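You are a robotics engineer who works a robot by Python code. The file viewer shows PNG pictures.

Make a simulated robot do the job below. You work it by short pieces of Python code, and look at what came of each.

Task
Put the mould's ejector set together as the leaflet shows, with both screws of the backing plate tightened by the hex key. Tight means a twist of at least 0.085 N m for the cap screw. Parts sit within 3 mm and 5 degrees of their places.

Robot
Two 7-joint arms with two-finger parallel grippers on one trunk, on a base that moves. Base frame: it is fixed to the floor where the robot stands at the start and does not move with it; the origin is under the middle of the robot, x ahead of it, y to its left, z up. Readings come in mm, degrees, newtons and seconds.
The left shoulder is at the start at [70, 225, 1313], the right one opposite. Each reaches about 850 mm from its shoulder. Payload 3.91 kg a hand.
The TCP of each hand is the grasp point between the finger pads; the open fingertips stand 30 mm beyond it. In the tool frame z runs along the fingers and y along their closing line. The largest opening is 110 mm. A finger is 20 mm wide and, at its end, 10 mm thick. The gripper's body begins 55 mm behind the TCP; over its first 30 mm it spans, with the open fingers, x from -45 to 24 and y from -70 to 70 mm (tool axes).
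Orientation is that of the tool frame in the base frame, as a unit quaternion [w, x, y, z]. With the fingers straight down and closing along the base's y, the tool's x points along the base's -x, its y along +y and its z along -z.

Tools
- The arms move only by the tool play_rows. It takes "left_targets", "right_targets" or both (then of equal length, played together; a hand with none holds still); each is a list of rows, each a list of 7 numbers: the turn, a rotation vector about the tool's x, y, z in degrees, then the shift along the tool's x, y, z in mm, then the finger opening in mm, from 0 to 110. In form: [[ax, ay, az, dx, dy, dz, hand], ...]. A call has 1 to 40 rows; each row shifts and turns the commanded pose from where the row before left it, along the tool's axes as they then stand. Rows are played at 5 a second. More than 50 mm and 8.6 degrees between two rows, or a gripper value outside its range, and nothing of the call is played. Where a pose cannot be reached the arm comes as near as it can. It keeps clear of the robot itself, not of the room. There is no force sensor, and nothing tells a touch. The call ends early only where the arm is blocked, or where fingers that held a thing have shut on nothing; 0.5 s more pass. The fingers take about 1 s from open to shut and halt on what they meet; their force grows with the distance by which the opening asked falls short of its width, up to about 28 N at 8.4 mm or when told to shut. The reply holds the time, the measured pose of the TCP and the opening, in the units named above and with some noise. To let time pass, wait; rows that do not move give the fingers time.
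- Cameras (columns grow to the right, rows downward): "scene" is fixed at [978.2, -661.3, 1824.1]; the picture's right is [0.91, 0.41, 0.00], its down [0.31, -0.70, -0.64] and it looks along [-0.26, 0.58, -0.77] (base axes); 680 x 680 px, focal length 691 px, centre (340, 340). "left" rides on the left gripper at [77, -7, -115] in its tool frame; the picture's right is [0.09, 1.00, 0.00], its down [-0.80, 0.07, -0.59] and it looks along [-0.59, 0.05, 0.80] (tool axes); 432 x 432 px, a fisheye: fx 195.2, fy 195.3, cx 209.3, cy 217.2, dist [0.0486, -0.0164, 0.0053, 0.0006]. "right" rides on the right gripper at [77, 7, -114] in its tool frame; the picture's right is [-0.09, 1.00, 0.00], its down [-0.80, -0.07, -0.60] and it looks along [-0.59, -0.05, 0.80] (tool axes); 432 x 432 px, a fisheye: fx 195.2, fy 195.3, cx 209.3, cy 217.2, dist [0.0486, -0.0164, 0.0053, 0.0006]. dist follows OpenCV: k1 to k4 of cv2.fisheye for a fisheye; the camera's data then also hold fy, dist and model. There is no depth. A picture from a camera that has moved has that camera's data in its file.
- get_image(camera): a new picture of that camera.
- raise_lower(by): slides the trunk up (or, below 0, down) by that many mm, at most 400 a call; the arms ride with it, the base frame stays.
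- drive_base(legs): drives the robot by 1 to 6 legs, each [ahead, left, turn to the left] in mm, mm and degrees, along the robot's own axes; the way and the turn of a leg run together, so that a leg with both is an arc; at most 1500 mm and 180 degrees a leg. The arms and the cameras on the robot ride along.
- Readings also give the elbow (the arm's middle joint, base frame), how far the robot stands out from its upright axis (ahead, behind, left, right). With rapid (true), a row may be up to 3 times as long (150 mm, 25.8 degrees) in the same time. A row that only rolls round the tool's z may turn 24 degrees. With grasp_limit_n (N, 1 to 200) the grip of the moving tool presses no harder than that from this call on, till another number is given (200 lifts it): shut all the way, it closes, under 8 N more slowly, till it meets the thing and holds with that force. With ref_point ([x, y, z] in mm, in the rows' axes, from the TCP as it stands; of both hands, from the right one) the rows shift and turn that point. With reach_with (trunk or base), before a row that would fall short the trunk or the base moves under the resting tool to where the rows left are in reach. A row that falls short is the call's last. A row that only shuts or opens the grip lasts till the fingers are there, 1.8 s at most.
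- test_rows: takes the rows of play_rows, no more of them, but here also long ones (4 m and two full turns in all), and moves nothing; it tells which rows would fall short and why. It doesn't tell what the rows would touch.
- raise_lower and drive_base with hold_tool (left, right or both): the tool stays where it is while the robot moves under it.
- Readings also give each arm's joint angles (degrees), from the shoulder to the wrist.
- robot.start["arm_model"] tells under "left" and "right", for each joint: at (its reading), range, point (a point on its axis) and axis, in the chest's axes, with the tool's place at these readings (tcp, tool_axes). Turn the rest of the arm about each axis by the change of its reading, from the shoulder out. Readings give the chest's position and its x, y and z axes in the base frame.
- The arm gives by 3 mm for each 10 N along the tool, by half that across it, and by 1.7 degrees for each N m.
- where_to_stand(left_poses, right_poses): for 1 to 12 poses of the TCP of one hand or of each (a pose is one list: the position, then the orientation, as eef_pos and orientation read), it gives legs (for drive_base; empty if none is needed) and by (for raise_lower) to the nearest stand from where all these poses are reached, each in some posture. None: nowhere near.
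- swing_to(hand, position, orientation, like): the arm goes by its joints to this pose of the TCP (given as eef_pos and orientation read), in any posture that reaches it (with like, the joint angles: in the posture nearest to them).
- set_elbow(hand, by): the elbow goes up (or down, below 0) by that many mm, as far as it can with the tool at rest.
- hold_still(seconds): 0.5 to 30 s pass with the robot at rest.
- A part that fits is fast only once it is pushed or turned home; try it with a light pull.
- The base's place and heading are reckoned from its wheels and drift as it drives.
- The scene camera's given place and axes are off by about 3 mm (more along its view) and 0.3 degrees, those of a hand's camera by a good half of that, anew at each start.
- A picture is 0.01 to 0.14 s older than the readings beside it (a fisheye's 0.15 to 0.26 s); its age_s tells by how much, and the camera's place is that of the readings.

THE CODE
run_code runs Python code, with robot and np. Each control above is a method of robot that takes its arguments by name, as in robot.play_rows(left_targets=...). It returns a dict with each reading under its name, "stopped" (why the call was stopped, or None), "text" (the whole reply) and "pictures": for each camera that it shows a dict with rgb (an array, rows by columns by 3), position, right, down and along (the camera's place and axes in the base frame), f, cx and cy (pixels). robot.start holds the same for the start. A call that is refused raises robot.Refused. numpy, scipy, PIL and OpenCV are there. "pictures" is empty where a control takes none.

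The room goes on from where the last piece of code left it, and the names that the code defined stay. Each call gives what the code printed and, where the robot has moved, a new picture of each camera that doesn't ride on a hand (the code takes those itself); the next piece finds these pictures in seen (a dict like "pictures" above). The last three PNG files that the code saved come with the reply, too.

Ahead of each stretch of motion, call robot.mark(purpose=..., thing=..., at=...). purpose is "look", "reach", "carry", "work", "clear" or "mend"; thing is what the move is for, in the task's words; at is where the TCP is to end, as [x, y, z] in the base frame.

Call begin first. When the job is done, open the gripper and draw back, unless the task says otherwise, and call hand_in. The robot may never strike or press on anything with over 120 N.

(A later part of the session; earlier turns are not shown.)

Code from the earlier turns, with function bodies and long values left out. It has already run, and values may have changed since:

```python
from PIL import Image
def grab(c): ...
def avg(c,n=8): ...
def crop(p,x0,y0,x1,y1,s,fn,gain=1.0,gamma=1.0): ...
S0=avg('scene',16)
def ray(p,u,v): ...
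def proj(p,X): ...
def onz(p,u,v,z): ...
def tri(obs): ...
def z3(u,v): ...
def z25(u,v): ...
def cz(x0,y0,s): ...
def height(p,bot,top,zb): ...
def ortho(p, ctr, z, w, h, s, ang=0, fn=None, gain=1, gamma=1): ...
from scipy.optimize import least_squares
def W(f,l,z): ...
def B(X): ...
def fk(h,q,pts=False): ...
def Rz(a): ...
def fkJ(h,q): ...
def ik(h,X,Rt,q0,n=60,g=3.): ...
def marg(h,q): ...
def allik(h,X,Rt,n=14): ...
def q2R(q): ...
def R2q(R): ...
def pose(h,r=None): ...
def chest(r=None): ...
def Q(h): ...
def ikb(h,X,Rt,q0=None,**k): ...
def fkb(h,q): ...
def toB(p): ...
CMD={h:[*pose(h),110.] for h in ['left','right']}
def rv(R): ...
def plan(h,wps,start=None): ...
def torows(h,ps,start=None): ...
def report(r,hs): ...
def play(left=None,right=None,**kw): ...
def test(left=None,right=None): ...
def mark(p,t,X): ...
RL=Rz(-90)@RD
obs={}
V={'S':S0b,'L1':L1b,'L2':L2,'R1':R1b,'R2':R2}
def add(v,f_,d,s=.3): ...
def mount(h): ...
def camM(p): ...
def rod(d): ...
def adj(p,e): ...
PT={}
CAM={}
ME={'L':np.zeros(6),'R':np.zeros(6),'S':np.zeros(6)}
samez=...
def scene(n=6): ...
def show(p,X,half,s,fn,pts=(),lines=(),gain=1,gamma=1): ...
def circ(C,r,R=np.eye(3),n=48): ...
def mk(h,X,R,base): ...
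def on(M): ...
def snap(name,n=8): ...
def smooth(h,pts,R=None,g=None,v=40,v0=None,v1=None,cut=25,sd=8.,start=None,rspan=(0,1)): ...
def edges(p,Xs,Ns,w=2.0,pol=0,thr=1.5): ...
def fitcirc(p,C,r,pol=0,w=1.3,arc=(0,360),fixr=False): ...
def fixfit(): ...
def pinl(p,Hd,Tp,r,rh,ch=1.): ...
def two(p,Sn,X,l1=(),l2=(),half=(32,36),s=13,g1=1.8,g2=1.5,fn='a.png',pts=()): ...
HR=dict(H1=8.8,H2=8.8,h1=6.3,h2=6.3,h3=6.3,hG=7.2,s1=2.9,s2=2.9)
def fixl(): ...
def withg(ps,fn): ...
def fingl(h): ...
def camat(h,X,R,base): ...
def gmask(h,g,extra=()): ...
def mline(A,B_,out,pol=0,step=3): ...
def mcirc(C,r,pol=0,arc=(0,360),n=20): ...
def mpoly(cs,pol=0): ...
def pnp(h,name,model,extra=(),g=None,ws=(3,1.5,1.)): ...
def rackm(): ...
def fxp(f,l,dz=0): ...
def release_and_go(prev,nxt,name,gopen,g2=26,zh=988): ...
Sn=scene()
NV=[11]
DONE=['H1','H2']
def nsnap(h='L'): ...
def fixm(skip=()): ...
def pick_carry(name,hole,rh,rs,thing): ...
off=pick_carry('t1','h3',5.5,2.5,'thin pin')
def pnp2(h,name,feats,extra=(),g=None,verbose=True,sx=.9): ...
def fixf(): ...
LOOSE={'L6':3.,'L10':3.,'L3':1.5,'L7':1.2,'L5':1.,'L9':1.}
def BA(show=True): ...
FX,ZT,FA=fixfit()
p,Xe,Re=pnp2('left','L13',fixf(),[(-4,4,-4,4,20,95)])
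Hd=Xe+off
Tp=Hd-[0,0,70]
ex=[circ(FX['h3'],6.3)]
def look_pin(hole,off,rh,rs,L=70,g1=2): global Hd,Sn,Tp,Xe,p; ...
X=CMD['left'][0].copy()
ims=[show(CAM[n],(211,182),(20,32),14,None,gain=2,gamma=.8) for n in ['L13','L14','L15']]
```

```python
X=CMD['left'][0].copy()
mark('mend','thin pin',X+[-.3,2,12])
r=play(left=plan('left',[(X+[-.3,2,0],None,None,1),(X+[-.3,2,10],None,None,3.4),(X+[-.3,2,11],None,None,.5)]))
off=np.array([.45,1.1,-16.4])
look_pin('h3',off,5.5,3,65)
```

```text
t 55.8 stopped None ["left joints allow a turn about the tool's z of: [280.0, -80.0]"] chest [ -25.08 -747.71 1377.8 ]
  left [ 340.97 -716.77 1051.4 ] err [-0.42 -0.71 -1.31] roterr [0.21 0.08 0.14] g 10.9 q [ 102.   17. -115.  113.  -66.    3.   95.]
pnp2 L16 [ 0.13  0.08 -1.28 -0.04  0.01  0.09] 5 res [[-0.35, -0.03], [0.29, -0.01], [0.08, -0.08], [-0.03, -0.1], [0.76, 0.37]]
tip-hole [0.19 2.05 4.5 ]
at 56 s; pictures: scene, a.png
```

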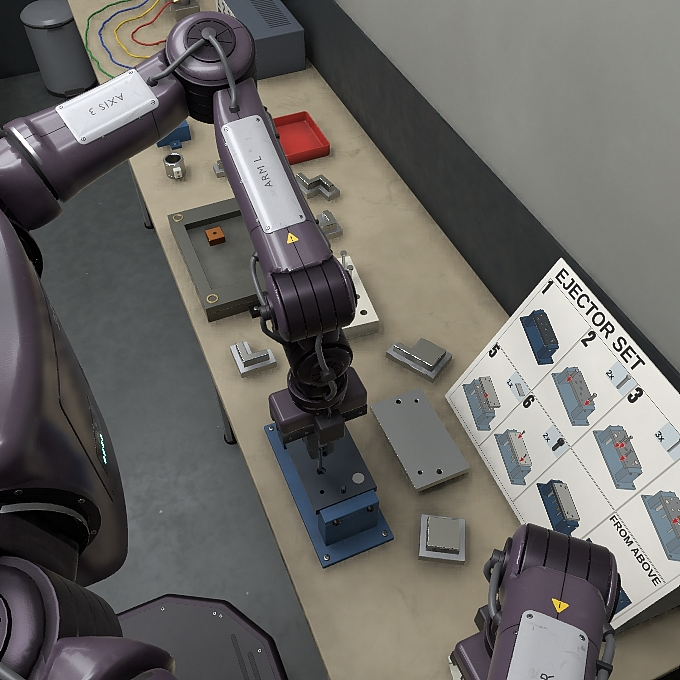

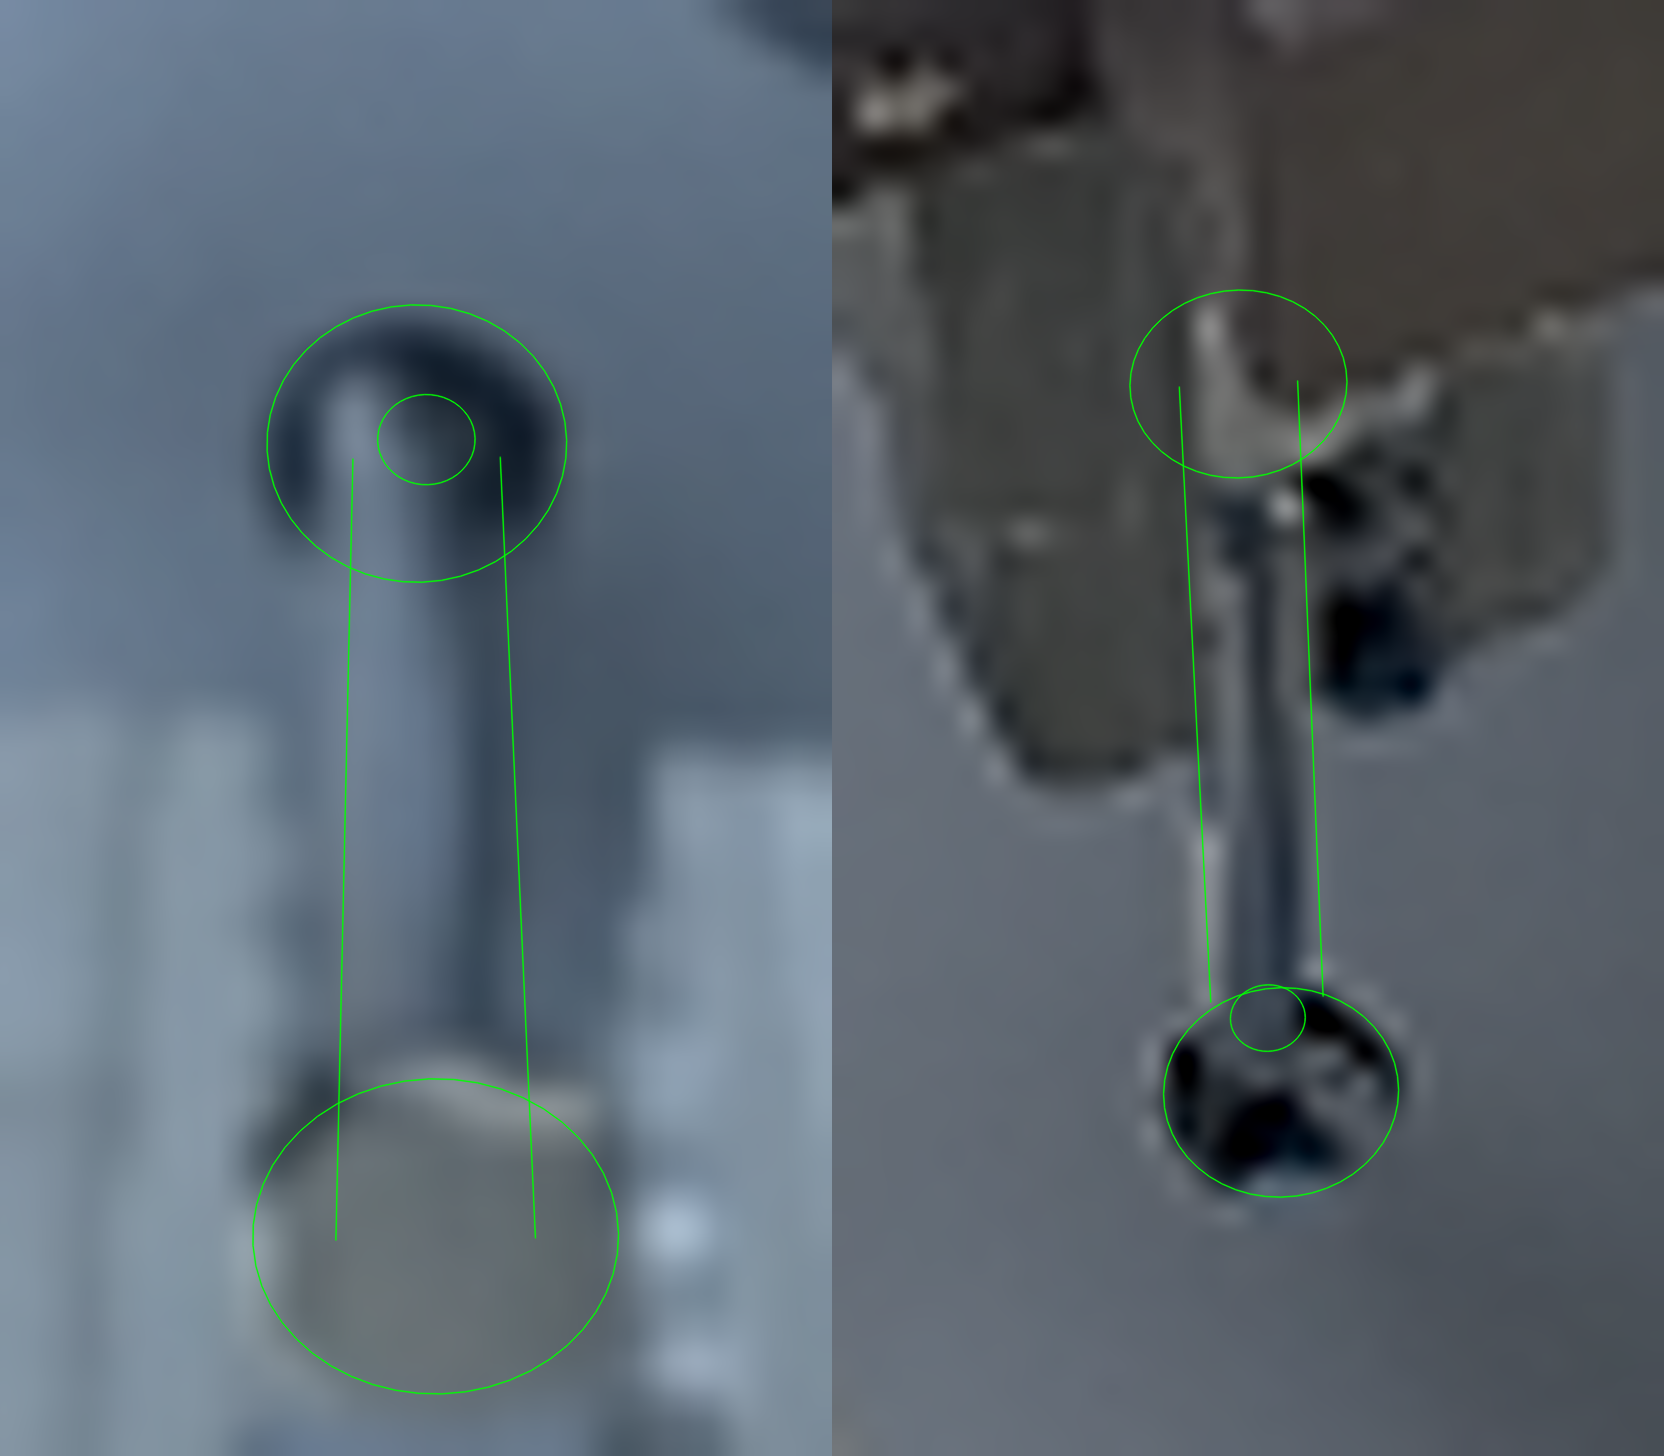

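```python
Sn=scene(16)
def sdiff(Sn,ref,g=4):
    k_=np.median(Sn['rgb'][560:620,340:420]/ref['rgb'][560:620,340:420],axis=(0,1))
    return {**Sn,'rgb':np.repeat(np.clip(128+g*(Sn['rgb']/k_-ref['rgb']).mean(-1,keepdims=True),0,255),3,-1)}
D=sdiff(Sn,S0,3)
T2=FX['h3']+[-.55,2.9,4.5]
a=show(D,T2,(14,20),30,None,[],pinl(Sn,Hd,T2,3,5.5,.5))
p=dict(CAM['L16']);p['rgb']=avg('left',24)['rgb']
pg={**p,'rgb':np.repeat(p['rgb'].mean(-1,keepdims=True),3,-1)}
b_=show(pg,T2,(14,20),30,None,[],pinl(p,Hd,T2,3,5.5,.5),gain=4)
Image.fromarray(np.hstack([b_,a])).save('a.png')
```

```text
at 56 s; pictures: a.png
```

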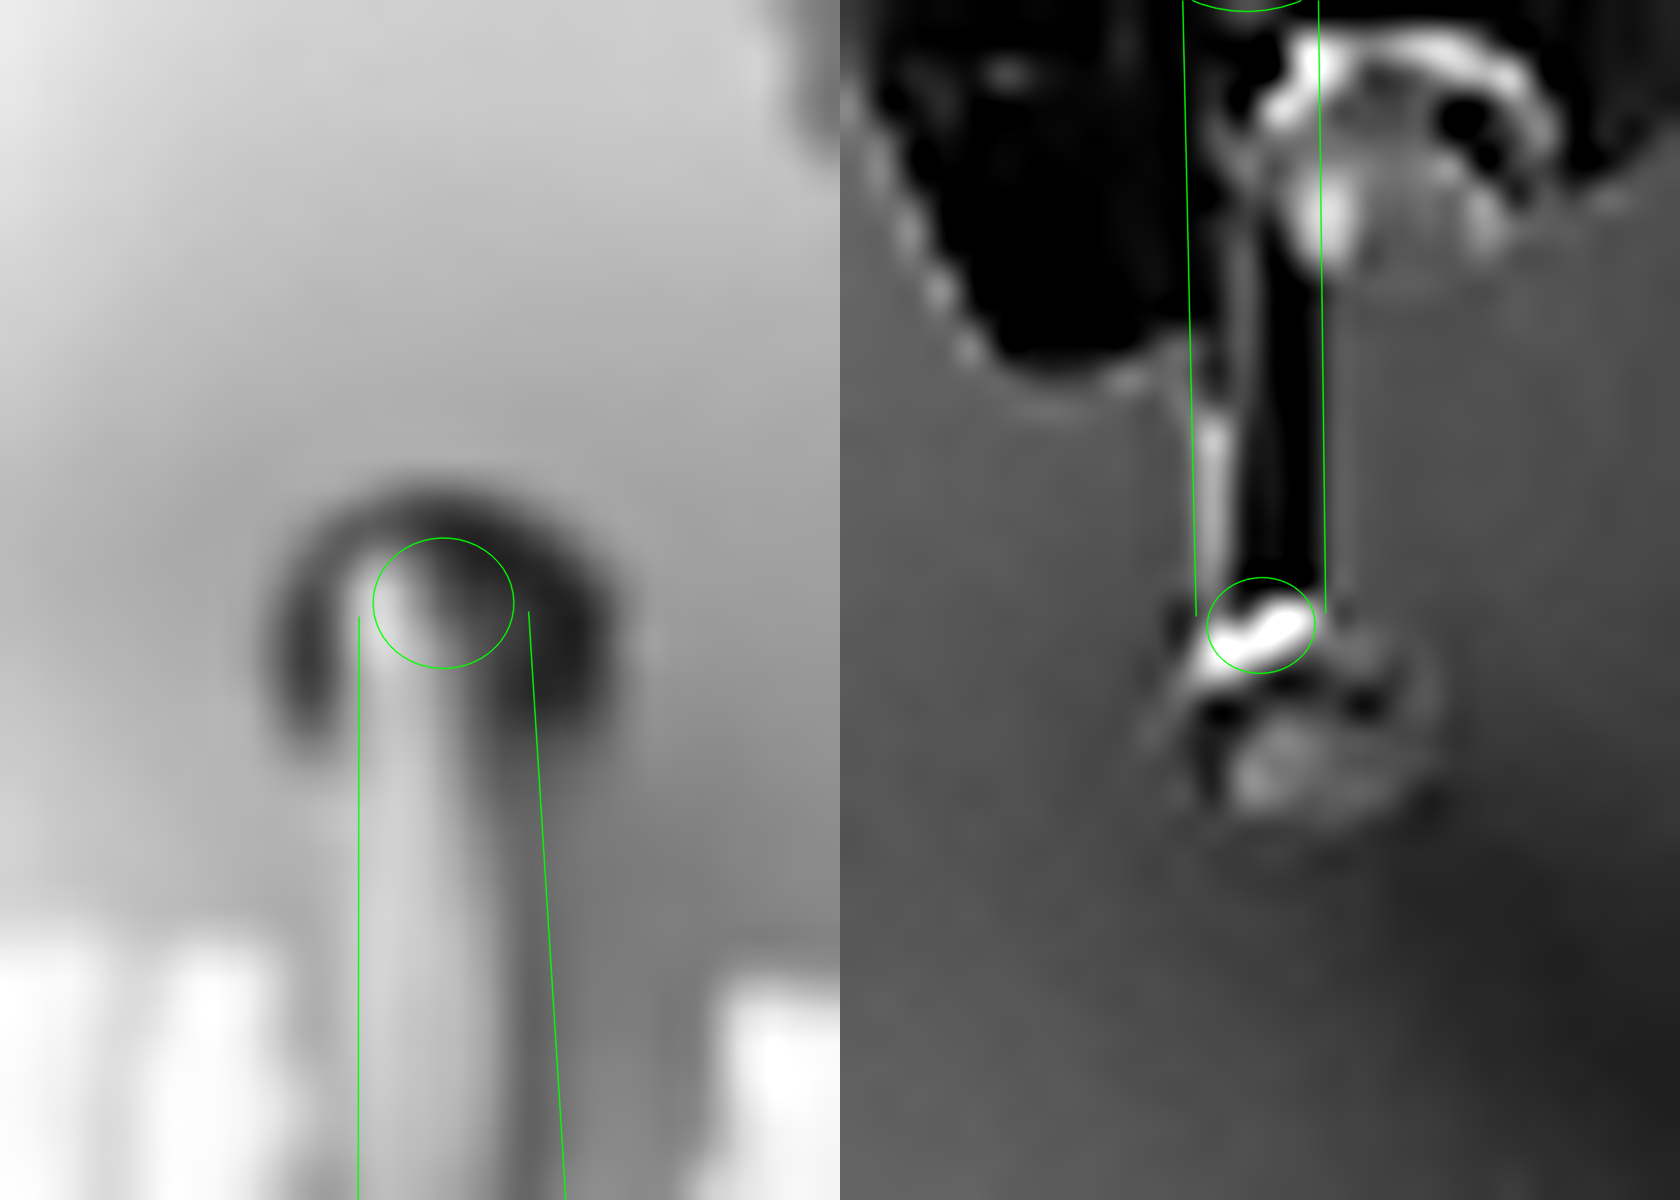

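```python
X=CMD['left'][0]+[.8,-2.8,0]
mark('carry','thin pin',(X[0],X[1],997.5))
r=play(left=plan('left',[(X-[0,0,3],None,None,2.2),(X-[0,0,16],None,None,2.2)]))
look_pin('h3',off,5.5,3,65)
ims=[show(CAM[n],(211,182),(20,32),14,None,gain=2,gamma=.8) for n in ['L16','L17']]
Image.fromarray(np.hstack(ims)).save('b.png')
```

```text
t 58.0 stopped None ["left joints allow a turn about the tool's z of: [280.0, -80.0]"] chest [ -25.15 -747.78 1377.8 ]
  left [ 343.87 -718.73 1034.7 ] err [ 1.68  0.14 -2.01] roterr [0.21 0.08 0.14] g 10.9 q [ 100.   16. -116.  111.  -65.    1.   94.]
pnp2 L17 [ 0.4   0.48 -0.81 -0.04  0.    0.12] 5 res [[-0.36, -0.11], [0.43, -0.01], [0.02, -0.04], [0.05, -0.01], [0.53, 0.47]]
tip-hole [  1.26  -0.35 -11.03]
at 58 s; pictures: scene, a.png, b.png
```

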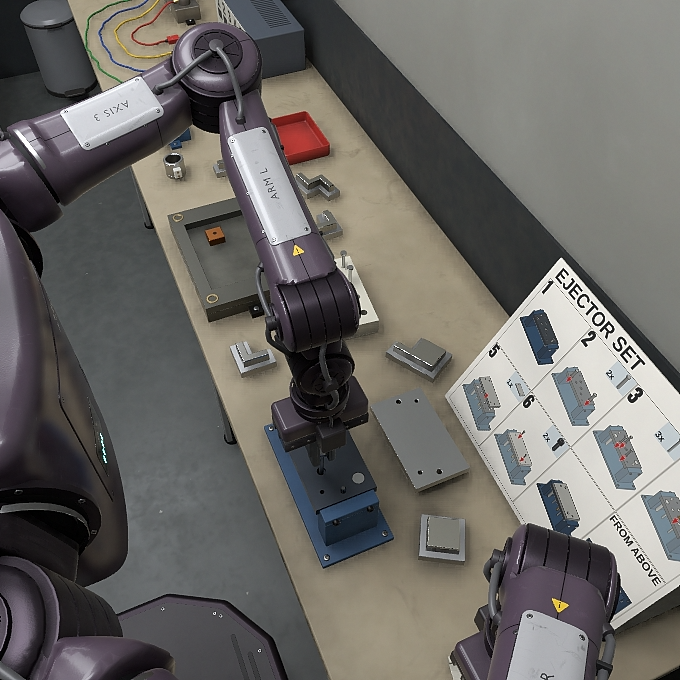

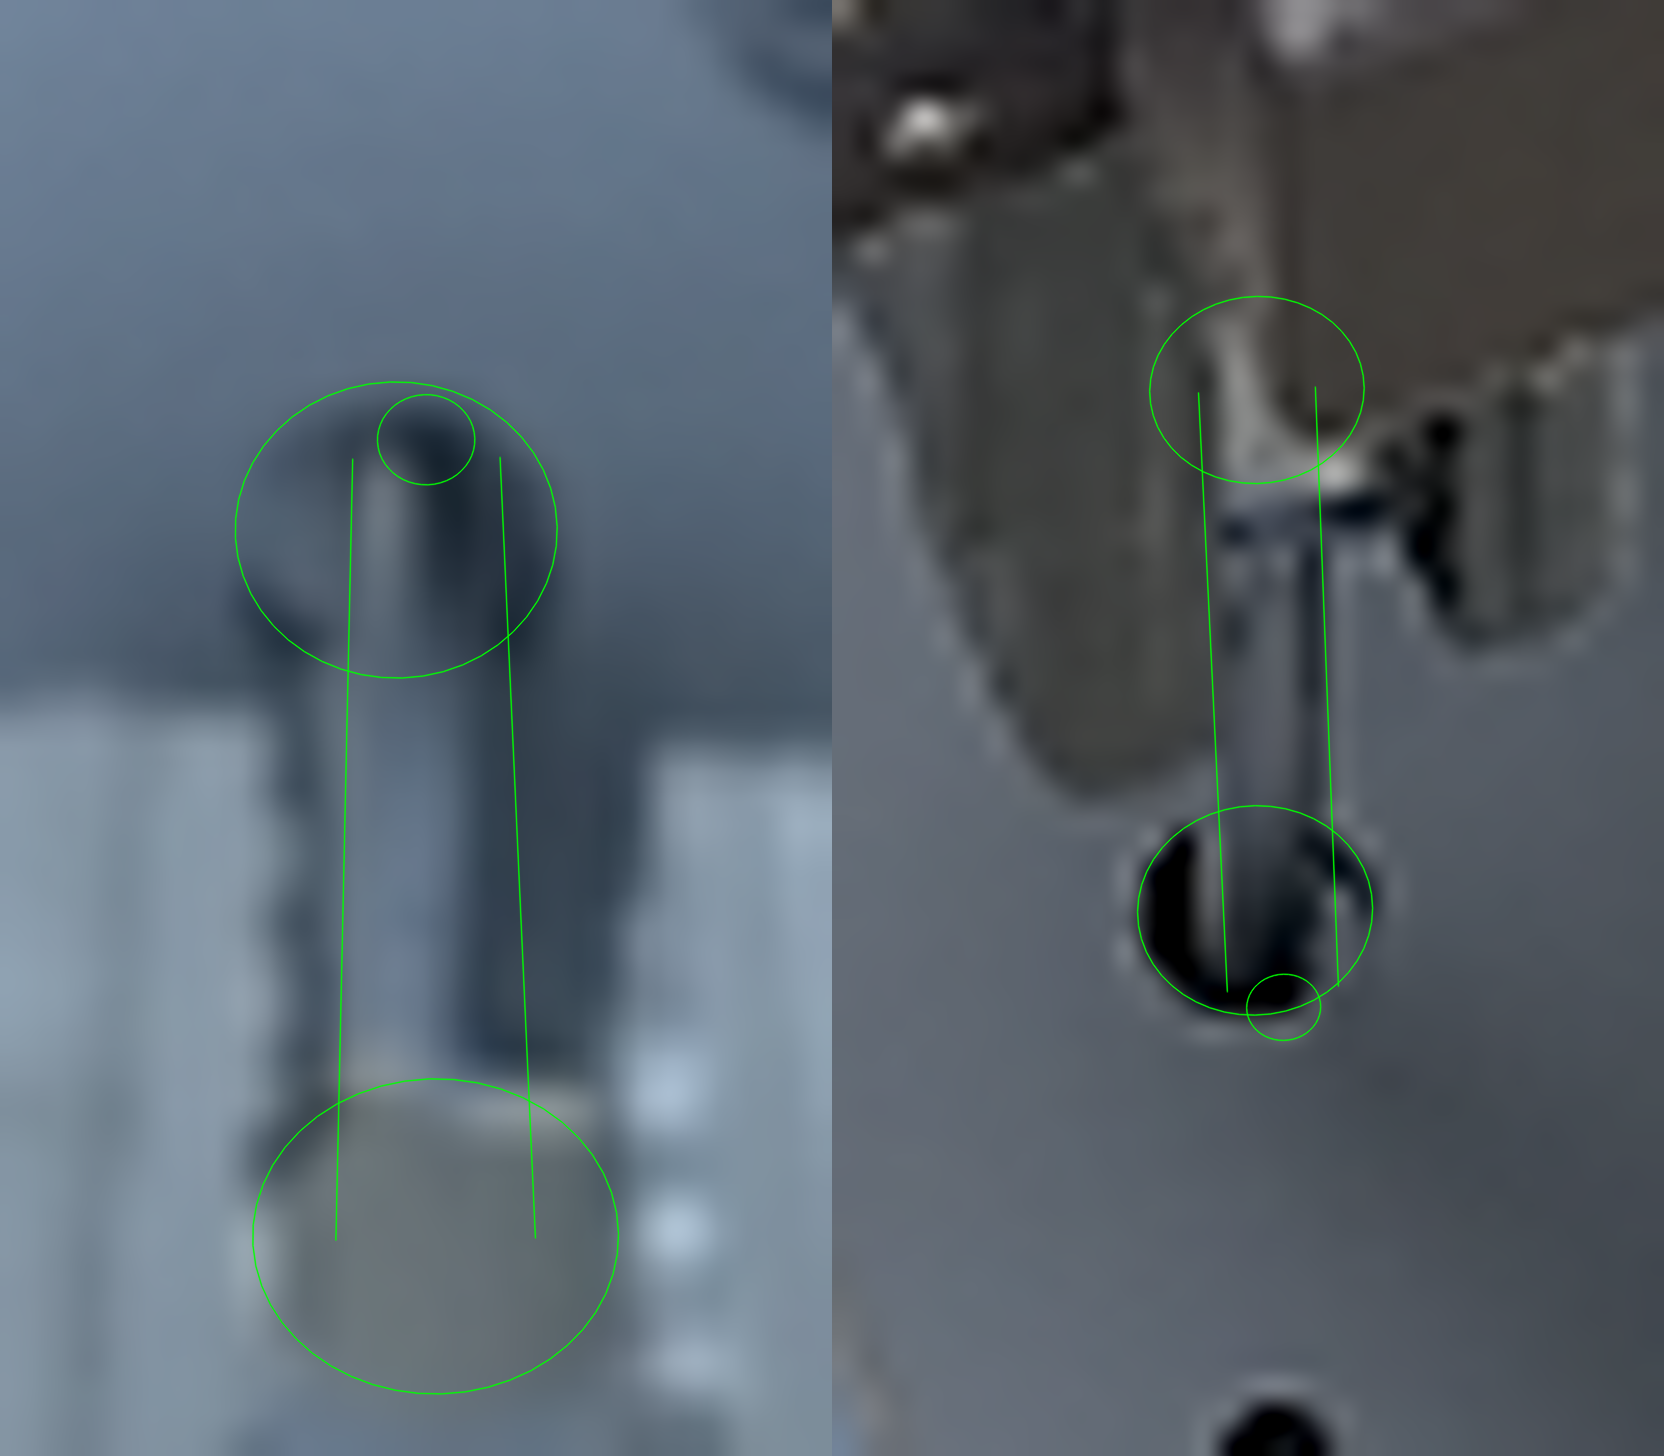

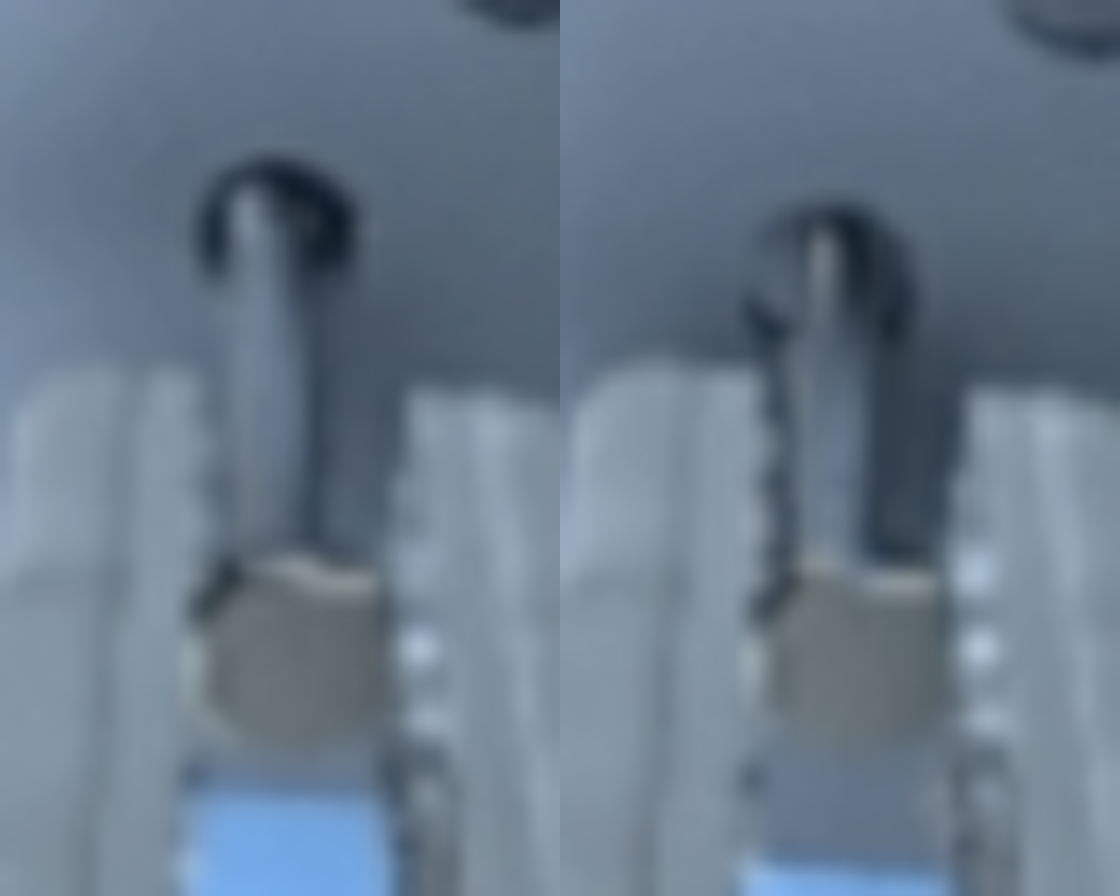

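```python
X=CMD['left'][0]+[-.9,0.2,0]
r=play(left=plan('left',[((X[0],X[1],1001),None,None,7.5),((X[0],X[1],998.5),None,None,3)]))
assert abs(pose('left')[0][2]-998.5)<2.5
r=release_and_go('thin pin','thin pin','t3',17)
DONE.append('h3')
n=nsnap();Sn=scene()
p,Xe,Re=pnp('left',n,rackm())
C=fitcirc(p,PT['t3'],5.5,pol=1,fixr=True,arc=(140,400));print(C,PT['t3'],Xe)
show(p,(210,150),100,6,'l.png',[PT[n] for n in PT],[circ(C[0],C[1])])
show(Sn,FX['c'],60,8,'s.png',gamma=.7);SREF=Sn
```

```text
t 59.5 stopped None ["left joints allow a turn about the tool's z of: [280.0, -90.0]"] chest [ -25.89 -748.46 1377.6 ]
  left [ 341.87 -719.21  999.7 ] err [ 0.58 -0.55  1.2 ] roterr [ 0.15 -0.06  0.14] g 10.9 q [  96.   14. -120.  108.  -62.   -2.   92.]
t 60.3 stopped None ["left joints allow a turn about the tool's z of: [280.0, -90.0]"] chest [ -25.88 -748.32 1377.5 ]
  left [ 341.77 -719.71  999.7 ] err [ 0.49 -1.04  1.2 ] roterr [ 0.26 -0.02  0.14] g 16.8 q [  96.   14. -119.  108.  -62.   -2.   92.]
t 64.7 stopped None ["left joints allow a turn about the tool's z of: [200.0, -170.0]"] chest [ -23.46 -746.08 1377.3 ]
  left [ 549.13 -349.57  986.7 ] err [ 0.35 -0.66 -1.3 ] roterr [ 0.26 -0.02  0.14] g 26.2 q [  91.   41. -123.   57.  -62.   17.   21.]
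pnp L18 [ 0.35  0.11 -0.45 -0.01 -0.01  0.16] 115 rms 0.15
(array([ 550.18, -348.91,  949.6 ]), np.float64(5.505898472557217), np.int64(43), np.float64(0.28411775959184055)) [ 549.77 -348.61  949.6 ] [ 549.13 -348.8   987.55]
l.png cz (110, 50, 6)
s.png cz (264, 390, 8)
at 65 s; pictures: scene, l.png, s.png
```

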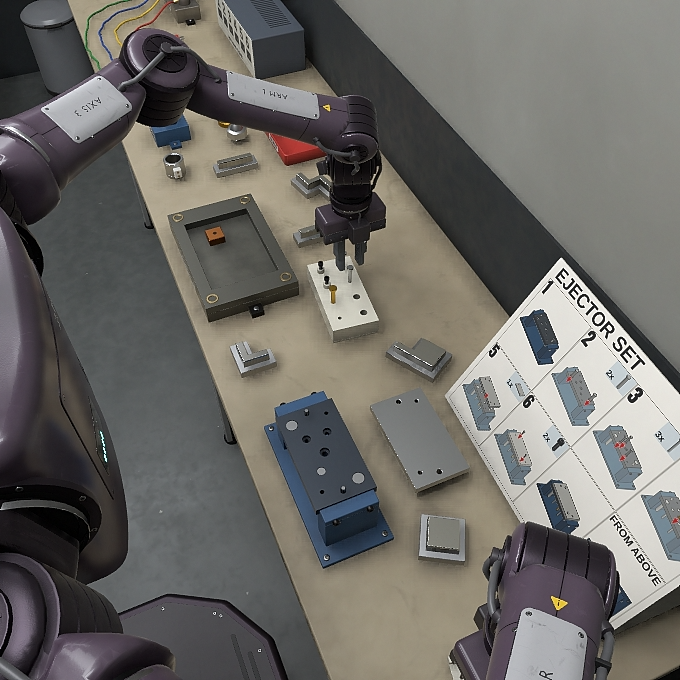

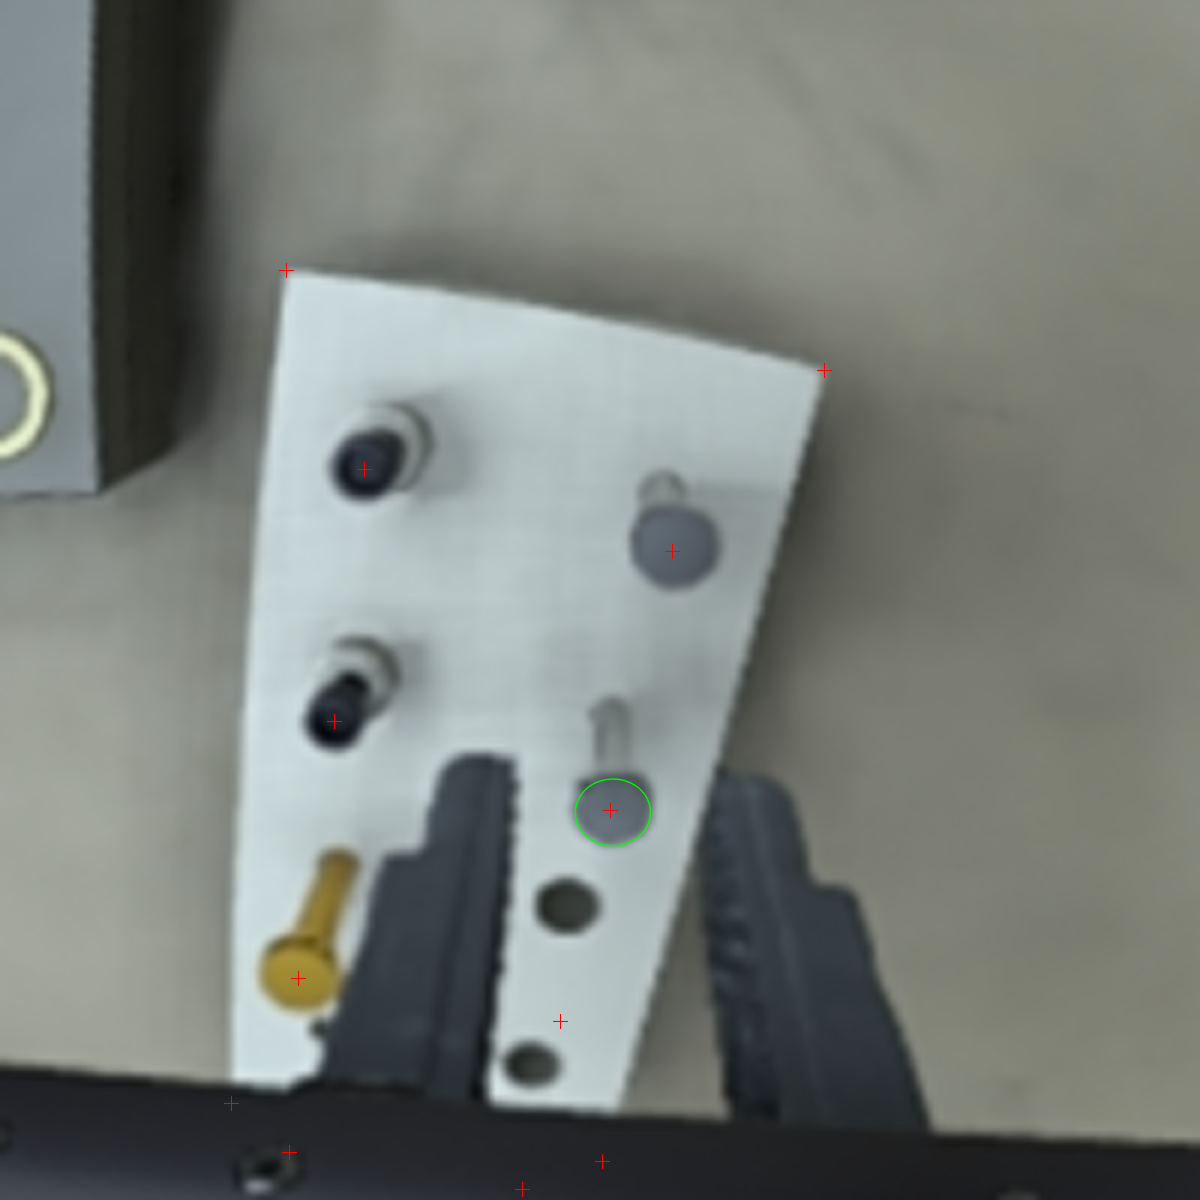

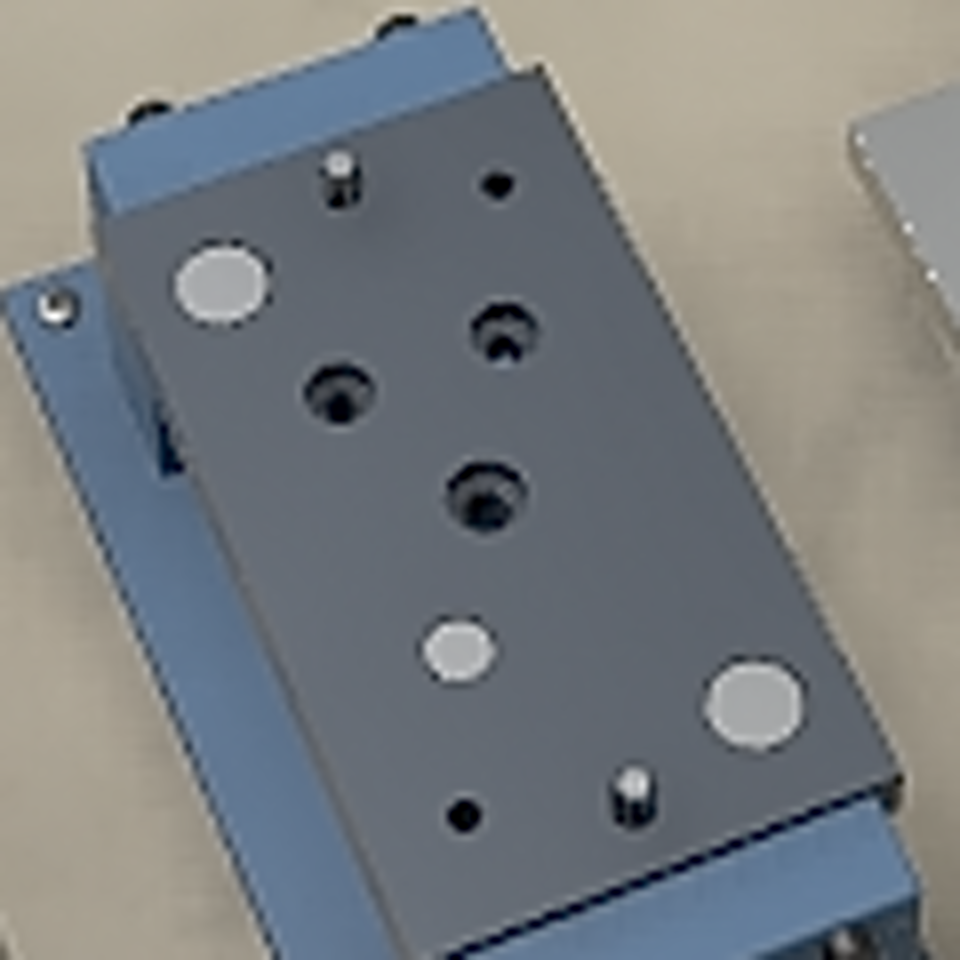

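```python
def pick_carry(name,hole,rh,thing,L=65):
    p,Xe,Re=pnp('left','L%d'%NV[0],rackm())
    C=fitcirc(p,PT[name],rh,pol=1,fixr=True,arc=(140,400));d=C[0]-Xe-[.4,0,0];print('corr',d,C[1:])
    assert np.linalg.norm(d[:2])<3
    X=CMD['left'][0]+[d[0],d[1],0]
    r=play(left=plan('left',[((X[0],X[1],972.5),RL,None,6),(None,None,0,1)]),grasp_limit_n=24)
    assert abs(r['left_grip_width']-2*rh)<1.5
    p,Xe,Re=pnp('left',nsnap(),rackm());C=fitcirc(p,C[0],rh,pol=1,fixr=True,arc=(140,400))
    off=C[0]-Xe;print('pin in hand',off,C[1:])
    tg=np.r_[FX[hole][:2]+[-.3,-1.2],ZT+L-off[2]+5]
    mark('carry',thing,(*tg[:2],998))
    ps=plan('left',[((X[0],X[1],1004),None,None,8)])
    r=play(left=ps+smooth('left',[(X[0],X[1],1085),(tg[0],tg[1],1086),tg+[0,0,3]],cut=[30,12],v0=12,v1=3,start=ps[-1])+[(tg+[0,0,1],RL,0),(tg,RL,0)])
    return off
def tipview(hole,Tp,rs,rh,gain=3.2):
    D=sdiff(Sn,SREF,3);ex=[circ(FX[hole],HR[hole])]
    a=show(D,Tp,(10,18),30,None,[],pinl(Sn,Hd,Tp,rs,rh,.5))
    a2=show(Sn,Tp,(10,18),30,None,[],pinl(Sn,Hd,Tp,rs,rh,.5)+ex,gain=2)
    b_=show(p,Tp,(10,18),30,None,[],pinl(p,Hd,Tp,rs,rh,.5)+ex,gain=gain)
    Image.fromarray(np.hstack([b_,a2,a])).save('b.png')
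off=pick_carry('t3','h2',5.5,'thin pin')
look_pin('h2',off,5.5,3,65);tipview('h2',Tp,3,5.5)
```

```text
pnp L18 [ 0.35  0.11 -0.45 -0.01 -0.01  0.16] 115 rms 0.15
corr [  0.65  -0.11 -37.95] (np.float64(5.505898472557217), np.int64(43), np.float64(0.28411775959184055))
t 66.7 stopped None ["left joints allow a turn about the tool's z of: [200.0, -170.0]"] chest [ -23.18 -746.23 1377.3 ]
  left [ 550.29 -350.68  972.2 ] err [ 0.86 -1.66 -0.3 ] roterr [0.32 0.13 0.14] g 10.6 q [  89.   40. -123.   55.  -61.   18.   20.]
pnp L19 [ 0.08 -0.65 -0.15  0.01 -0.01  0.18] 96 rms 0.15
pin in hand [  0.36   1.28 -22.75] (np.float64(5.504682701943631), np.int64(40), np.float64(0.30977809728751926))
t 71.9 stopped None ["left joints allow a turn about the tool's z of: [270.0, -90.0]"] chest [ -24.17 -749.73 1377.4 ]
  left [ 373.62 -663.24 1059.6 ] err [-0.14 -0.95  1.33] roterr [0.32 0.13 0.14] g 10.6 q [ 102.   27. -114.  112.  -69.    3.   84.]
pnp2 L20 [-1.02 -0.46 -0.14 -0.03  0.04  0.06] 3 res [[-0.09, -0.15], [0.54, 0.07], [-0.06, 0.89]]
tip-hole [-0.96 -0.38  4.86]
at 72 s; pictures: scene, a.png, b.png
```

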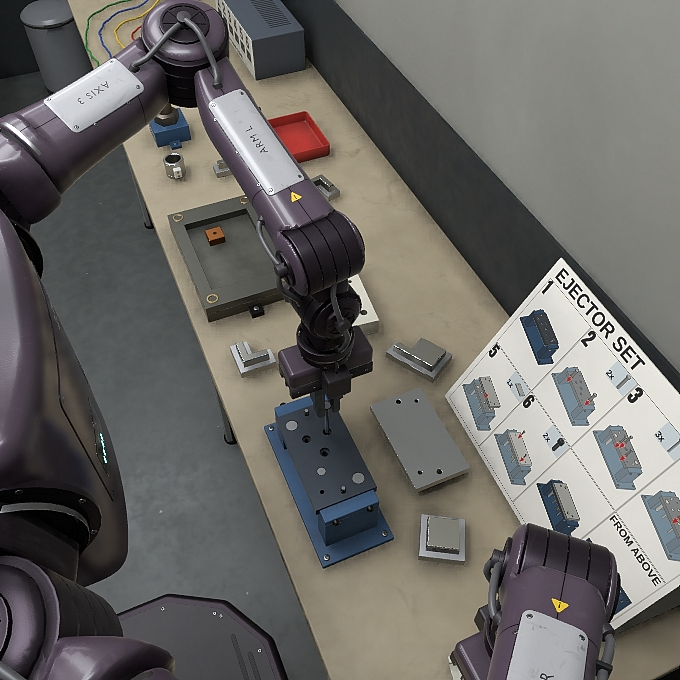

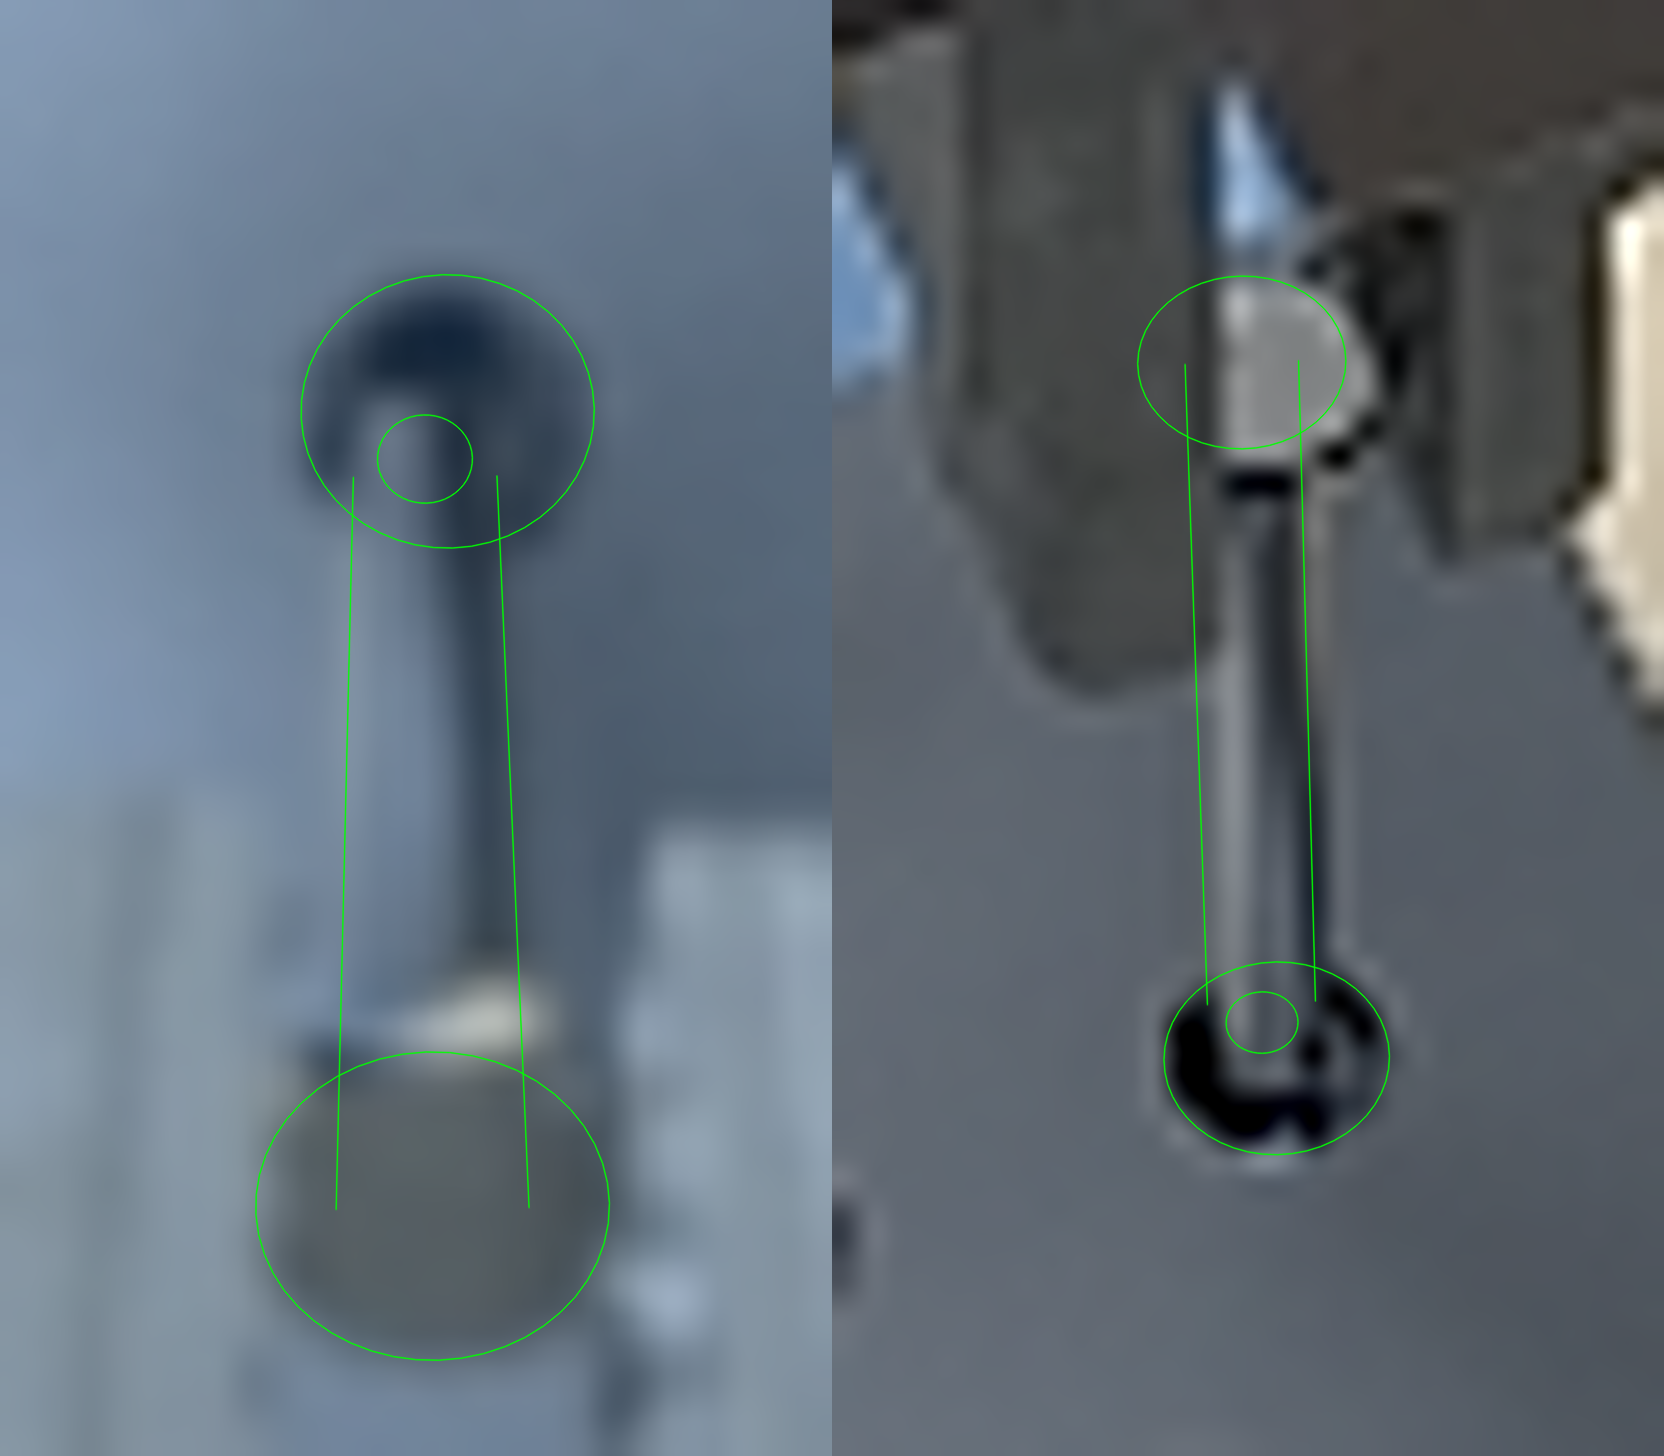

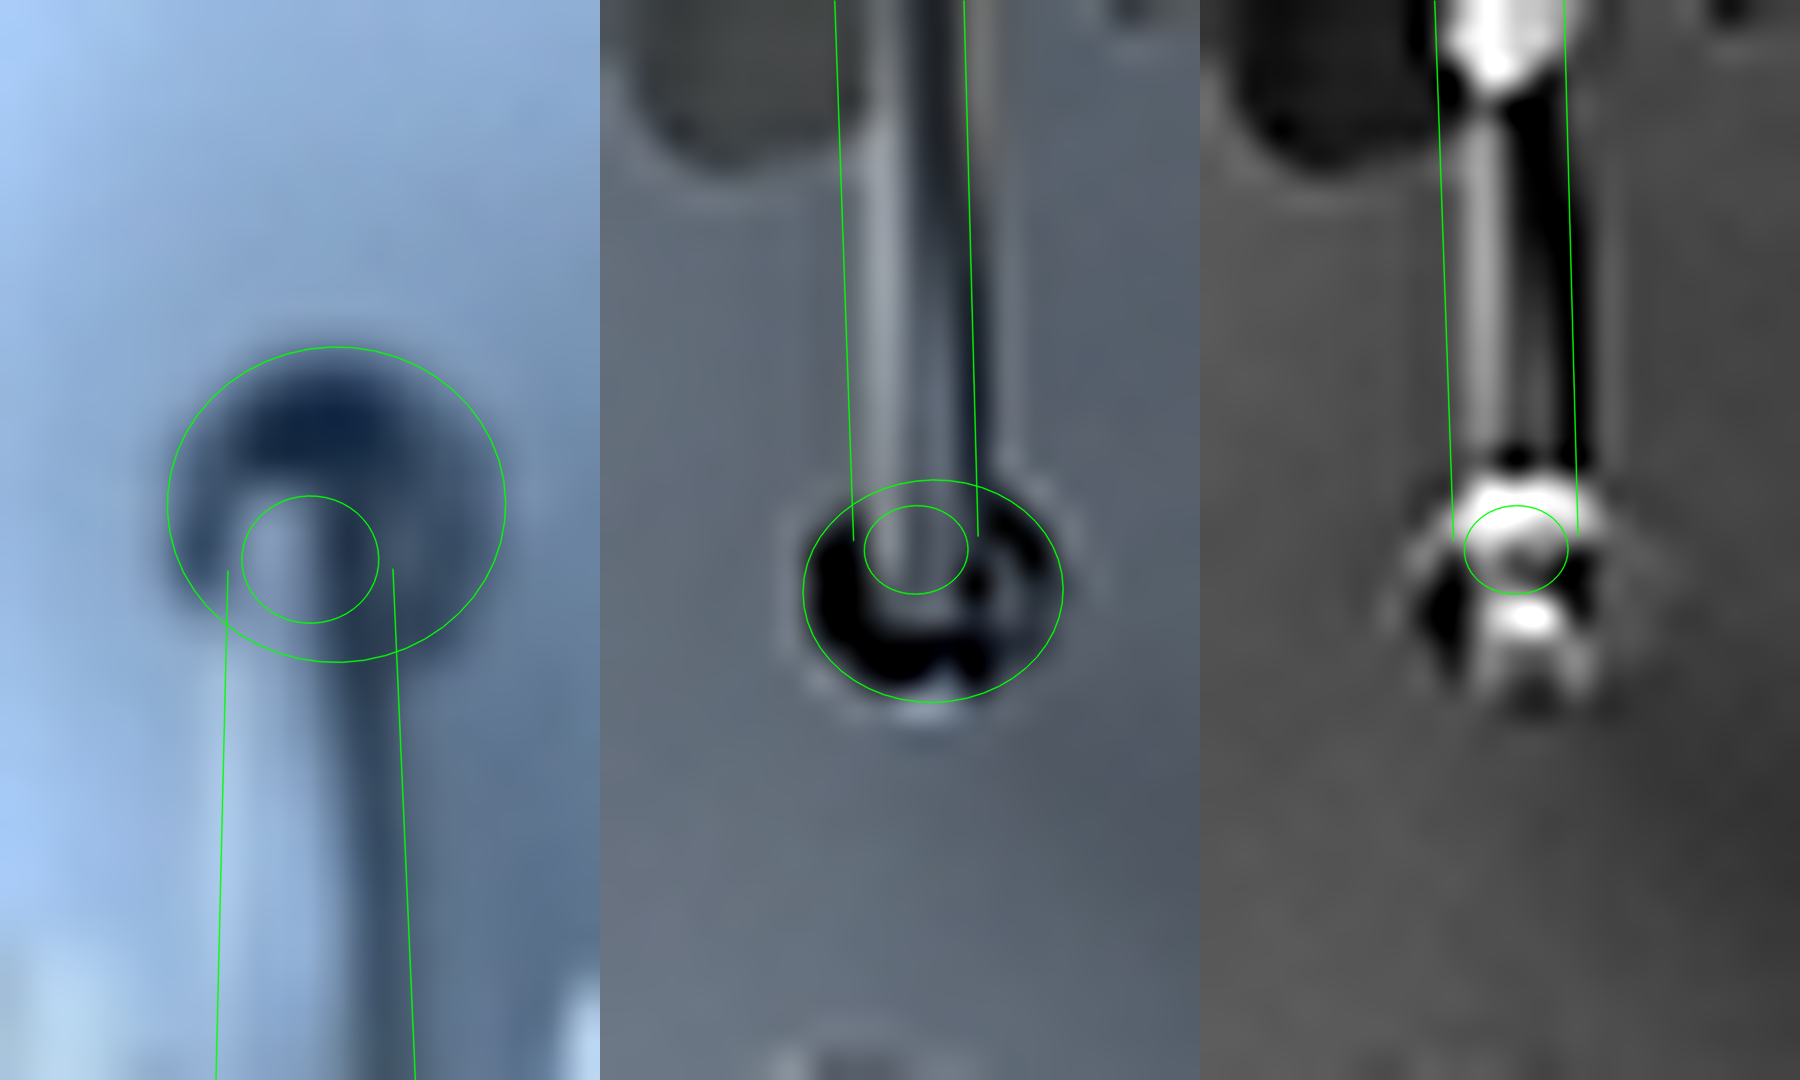

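```python
def hold(s=.5,hs=('left',)):
    r=robot.hold_still(seconds=s);report(r,hs);return r
hold()
look_pin('h2',off,5.5,3,67.5);tipview('h2',Tp,3,5.5)
```

```text
t 72.4 stopped None [] chest [ -24.17 -749.73 1377.4 ]
  left [ 373.7  -663.17 1059.6 ] err [-0.07 -0.88  1.33] roterr [0.32 0.13 0.14] g 10.6 q [ 102.   27. -114.  112.  -69.    3.   84.]
pnp2 L21 [-0.09 -0.25 -0.56 -0.03  0.01  0.09] 3 res [[-0.15, -0.17], [0.3, 0.07], [0.24, 1.04]]
tip-hole [-0.03 -0.18  1.94]
at 72 s; pictures: scene, a.png, b.png
```

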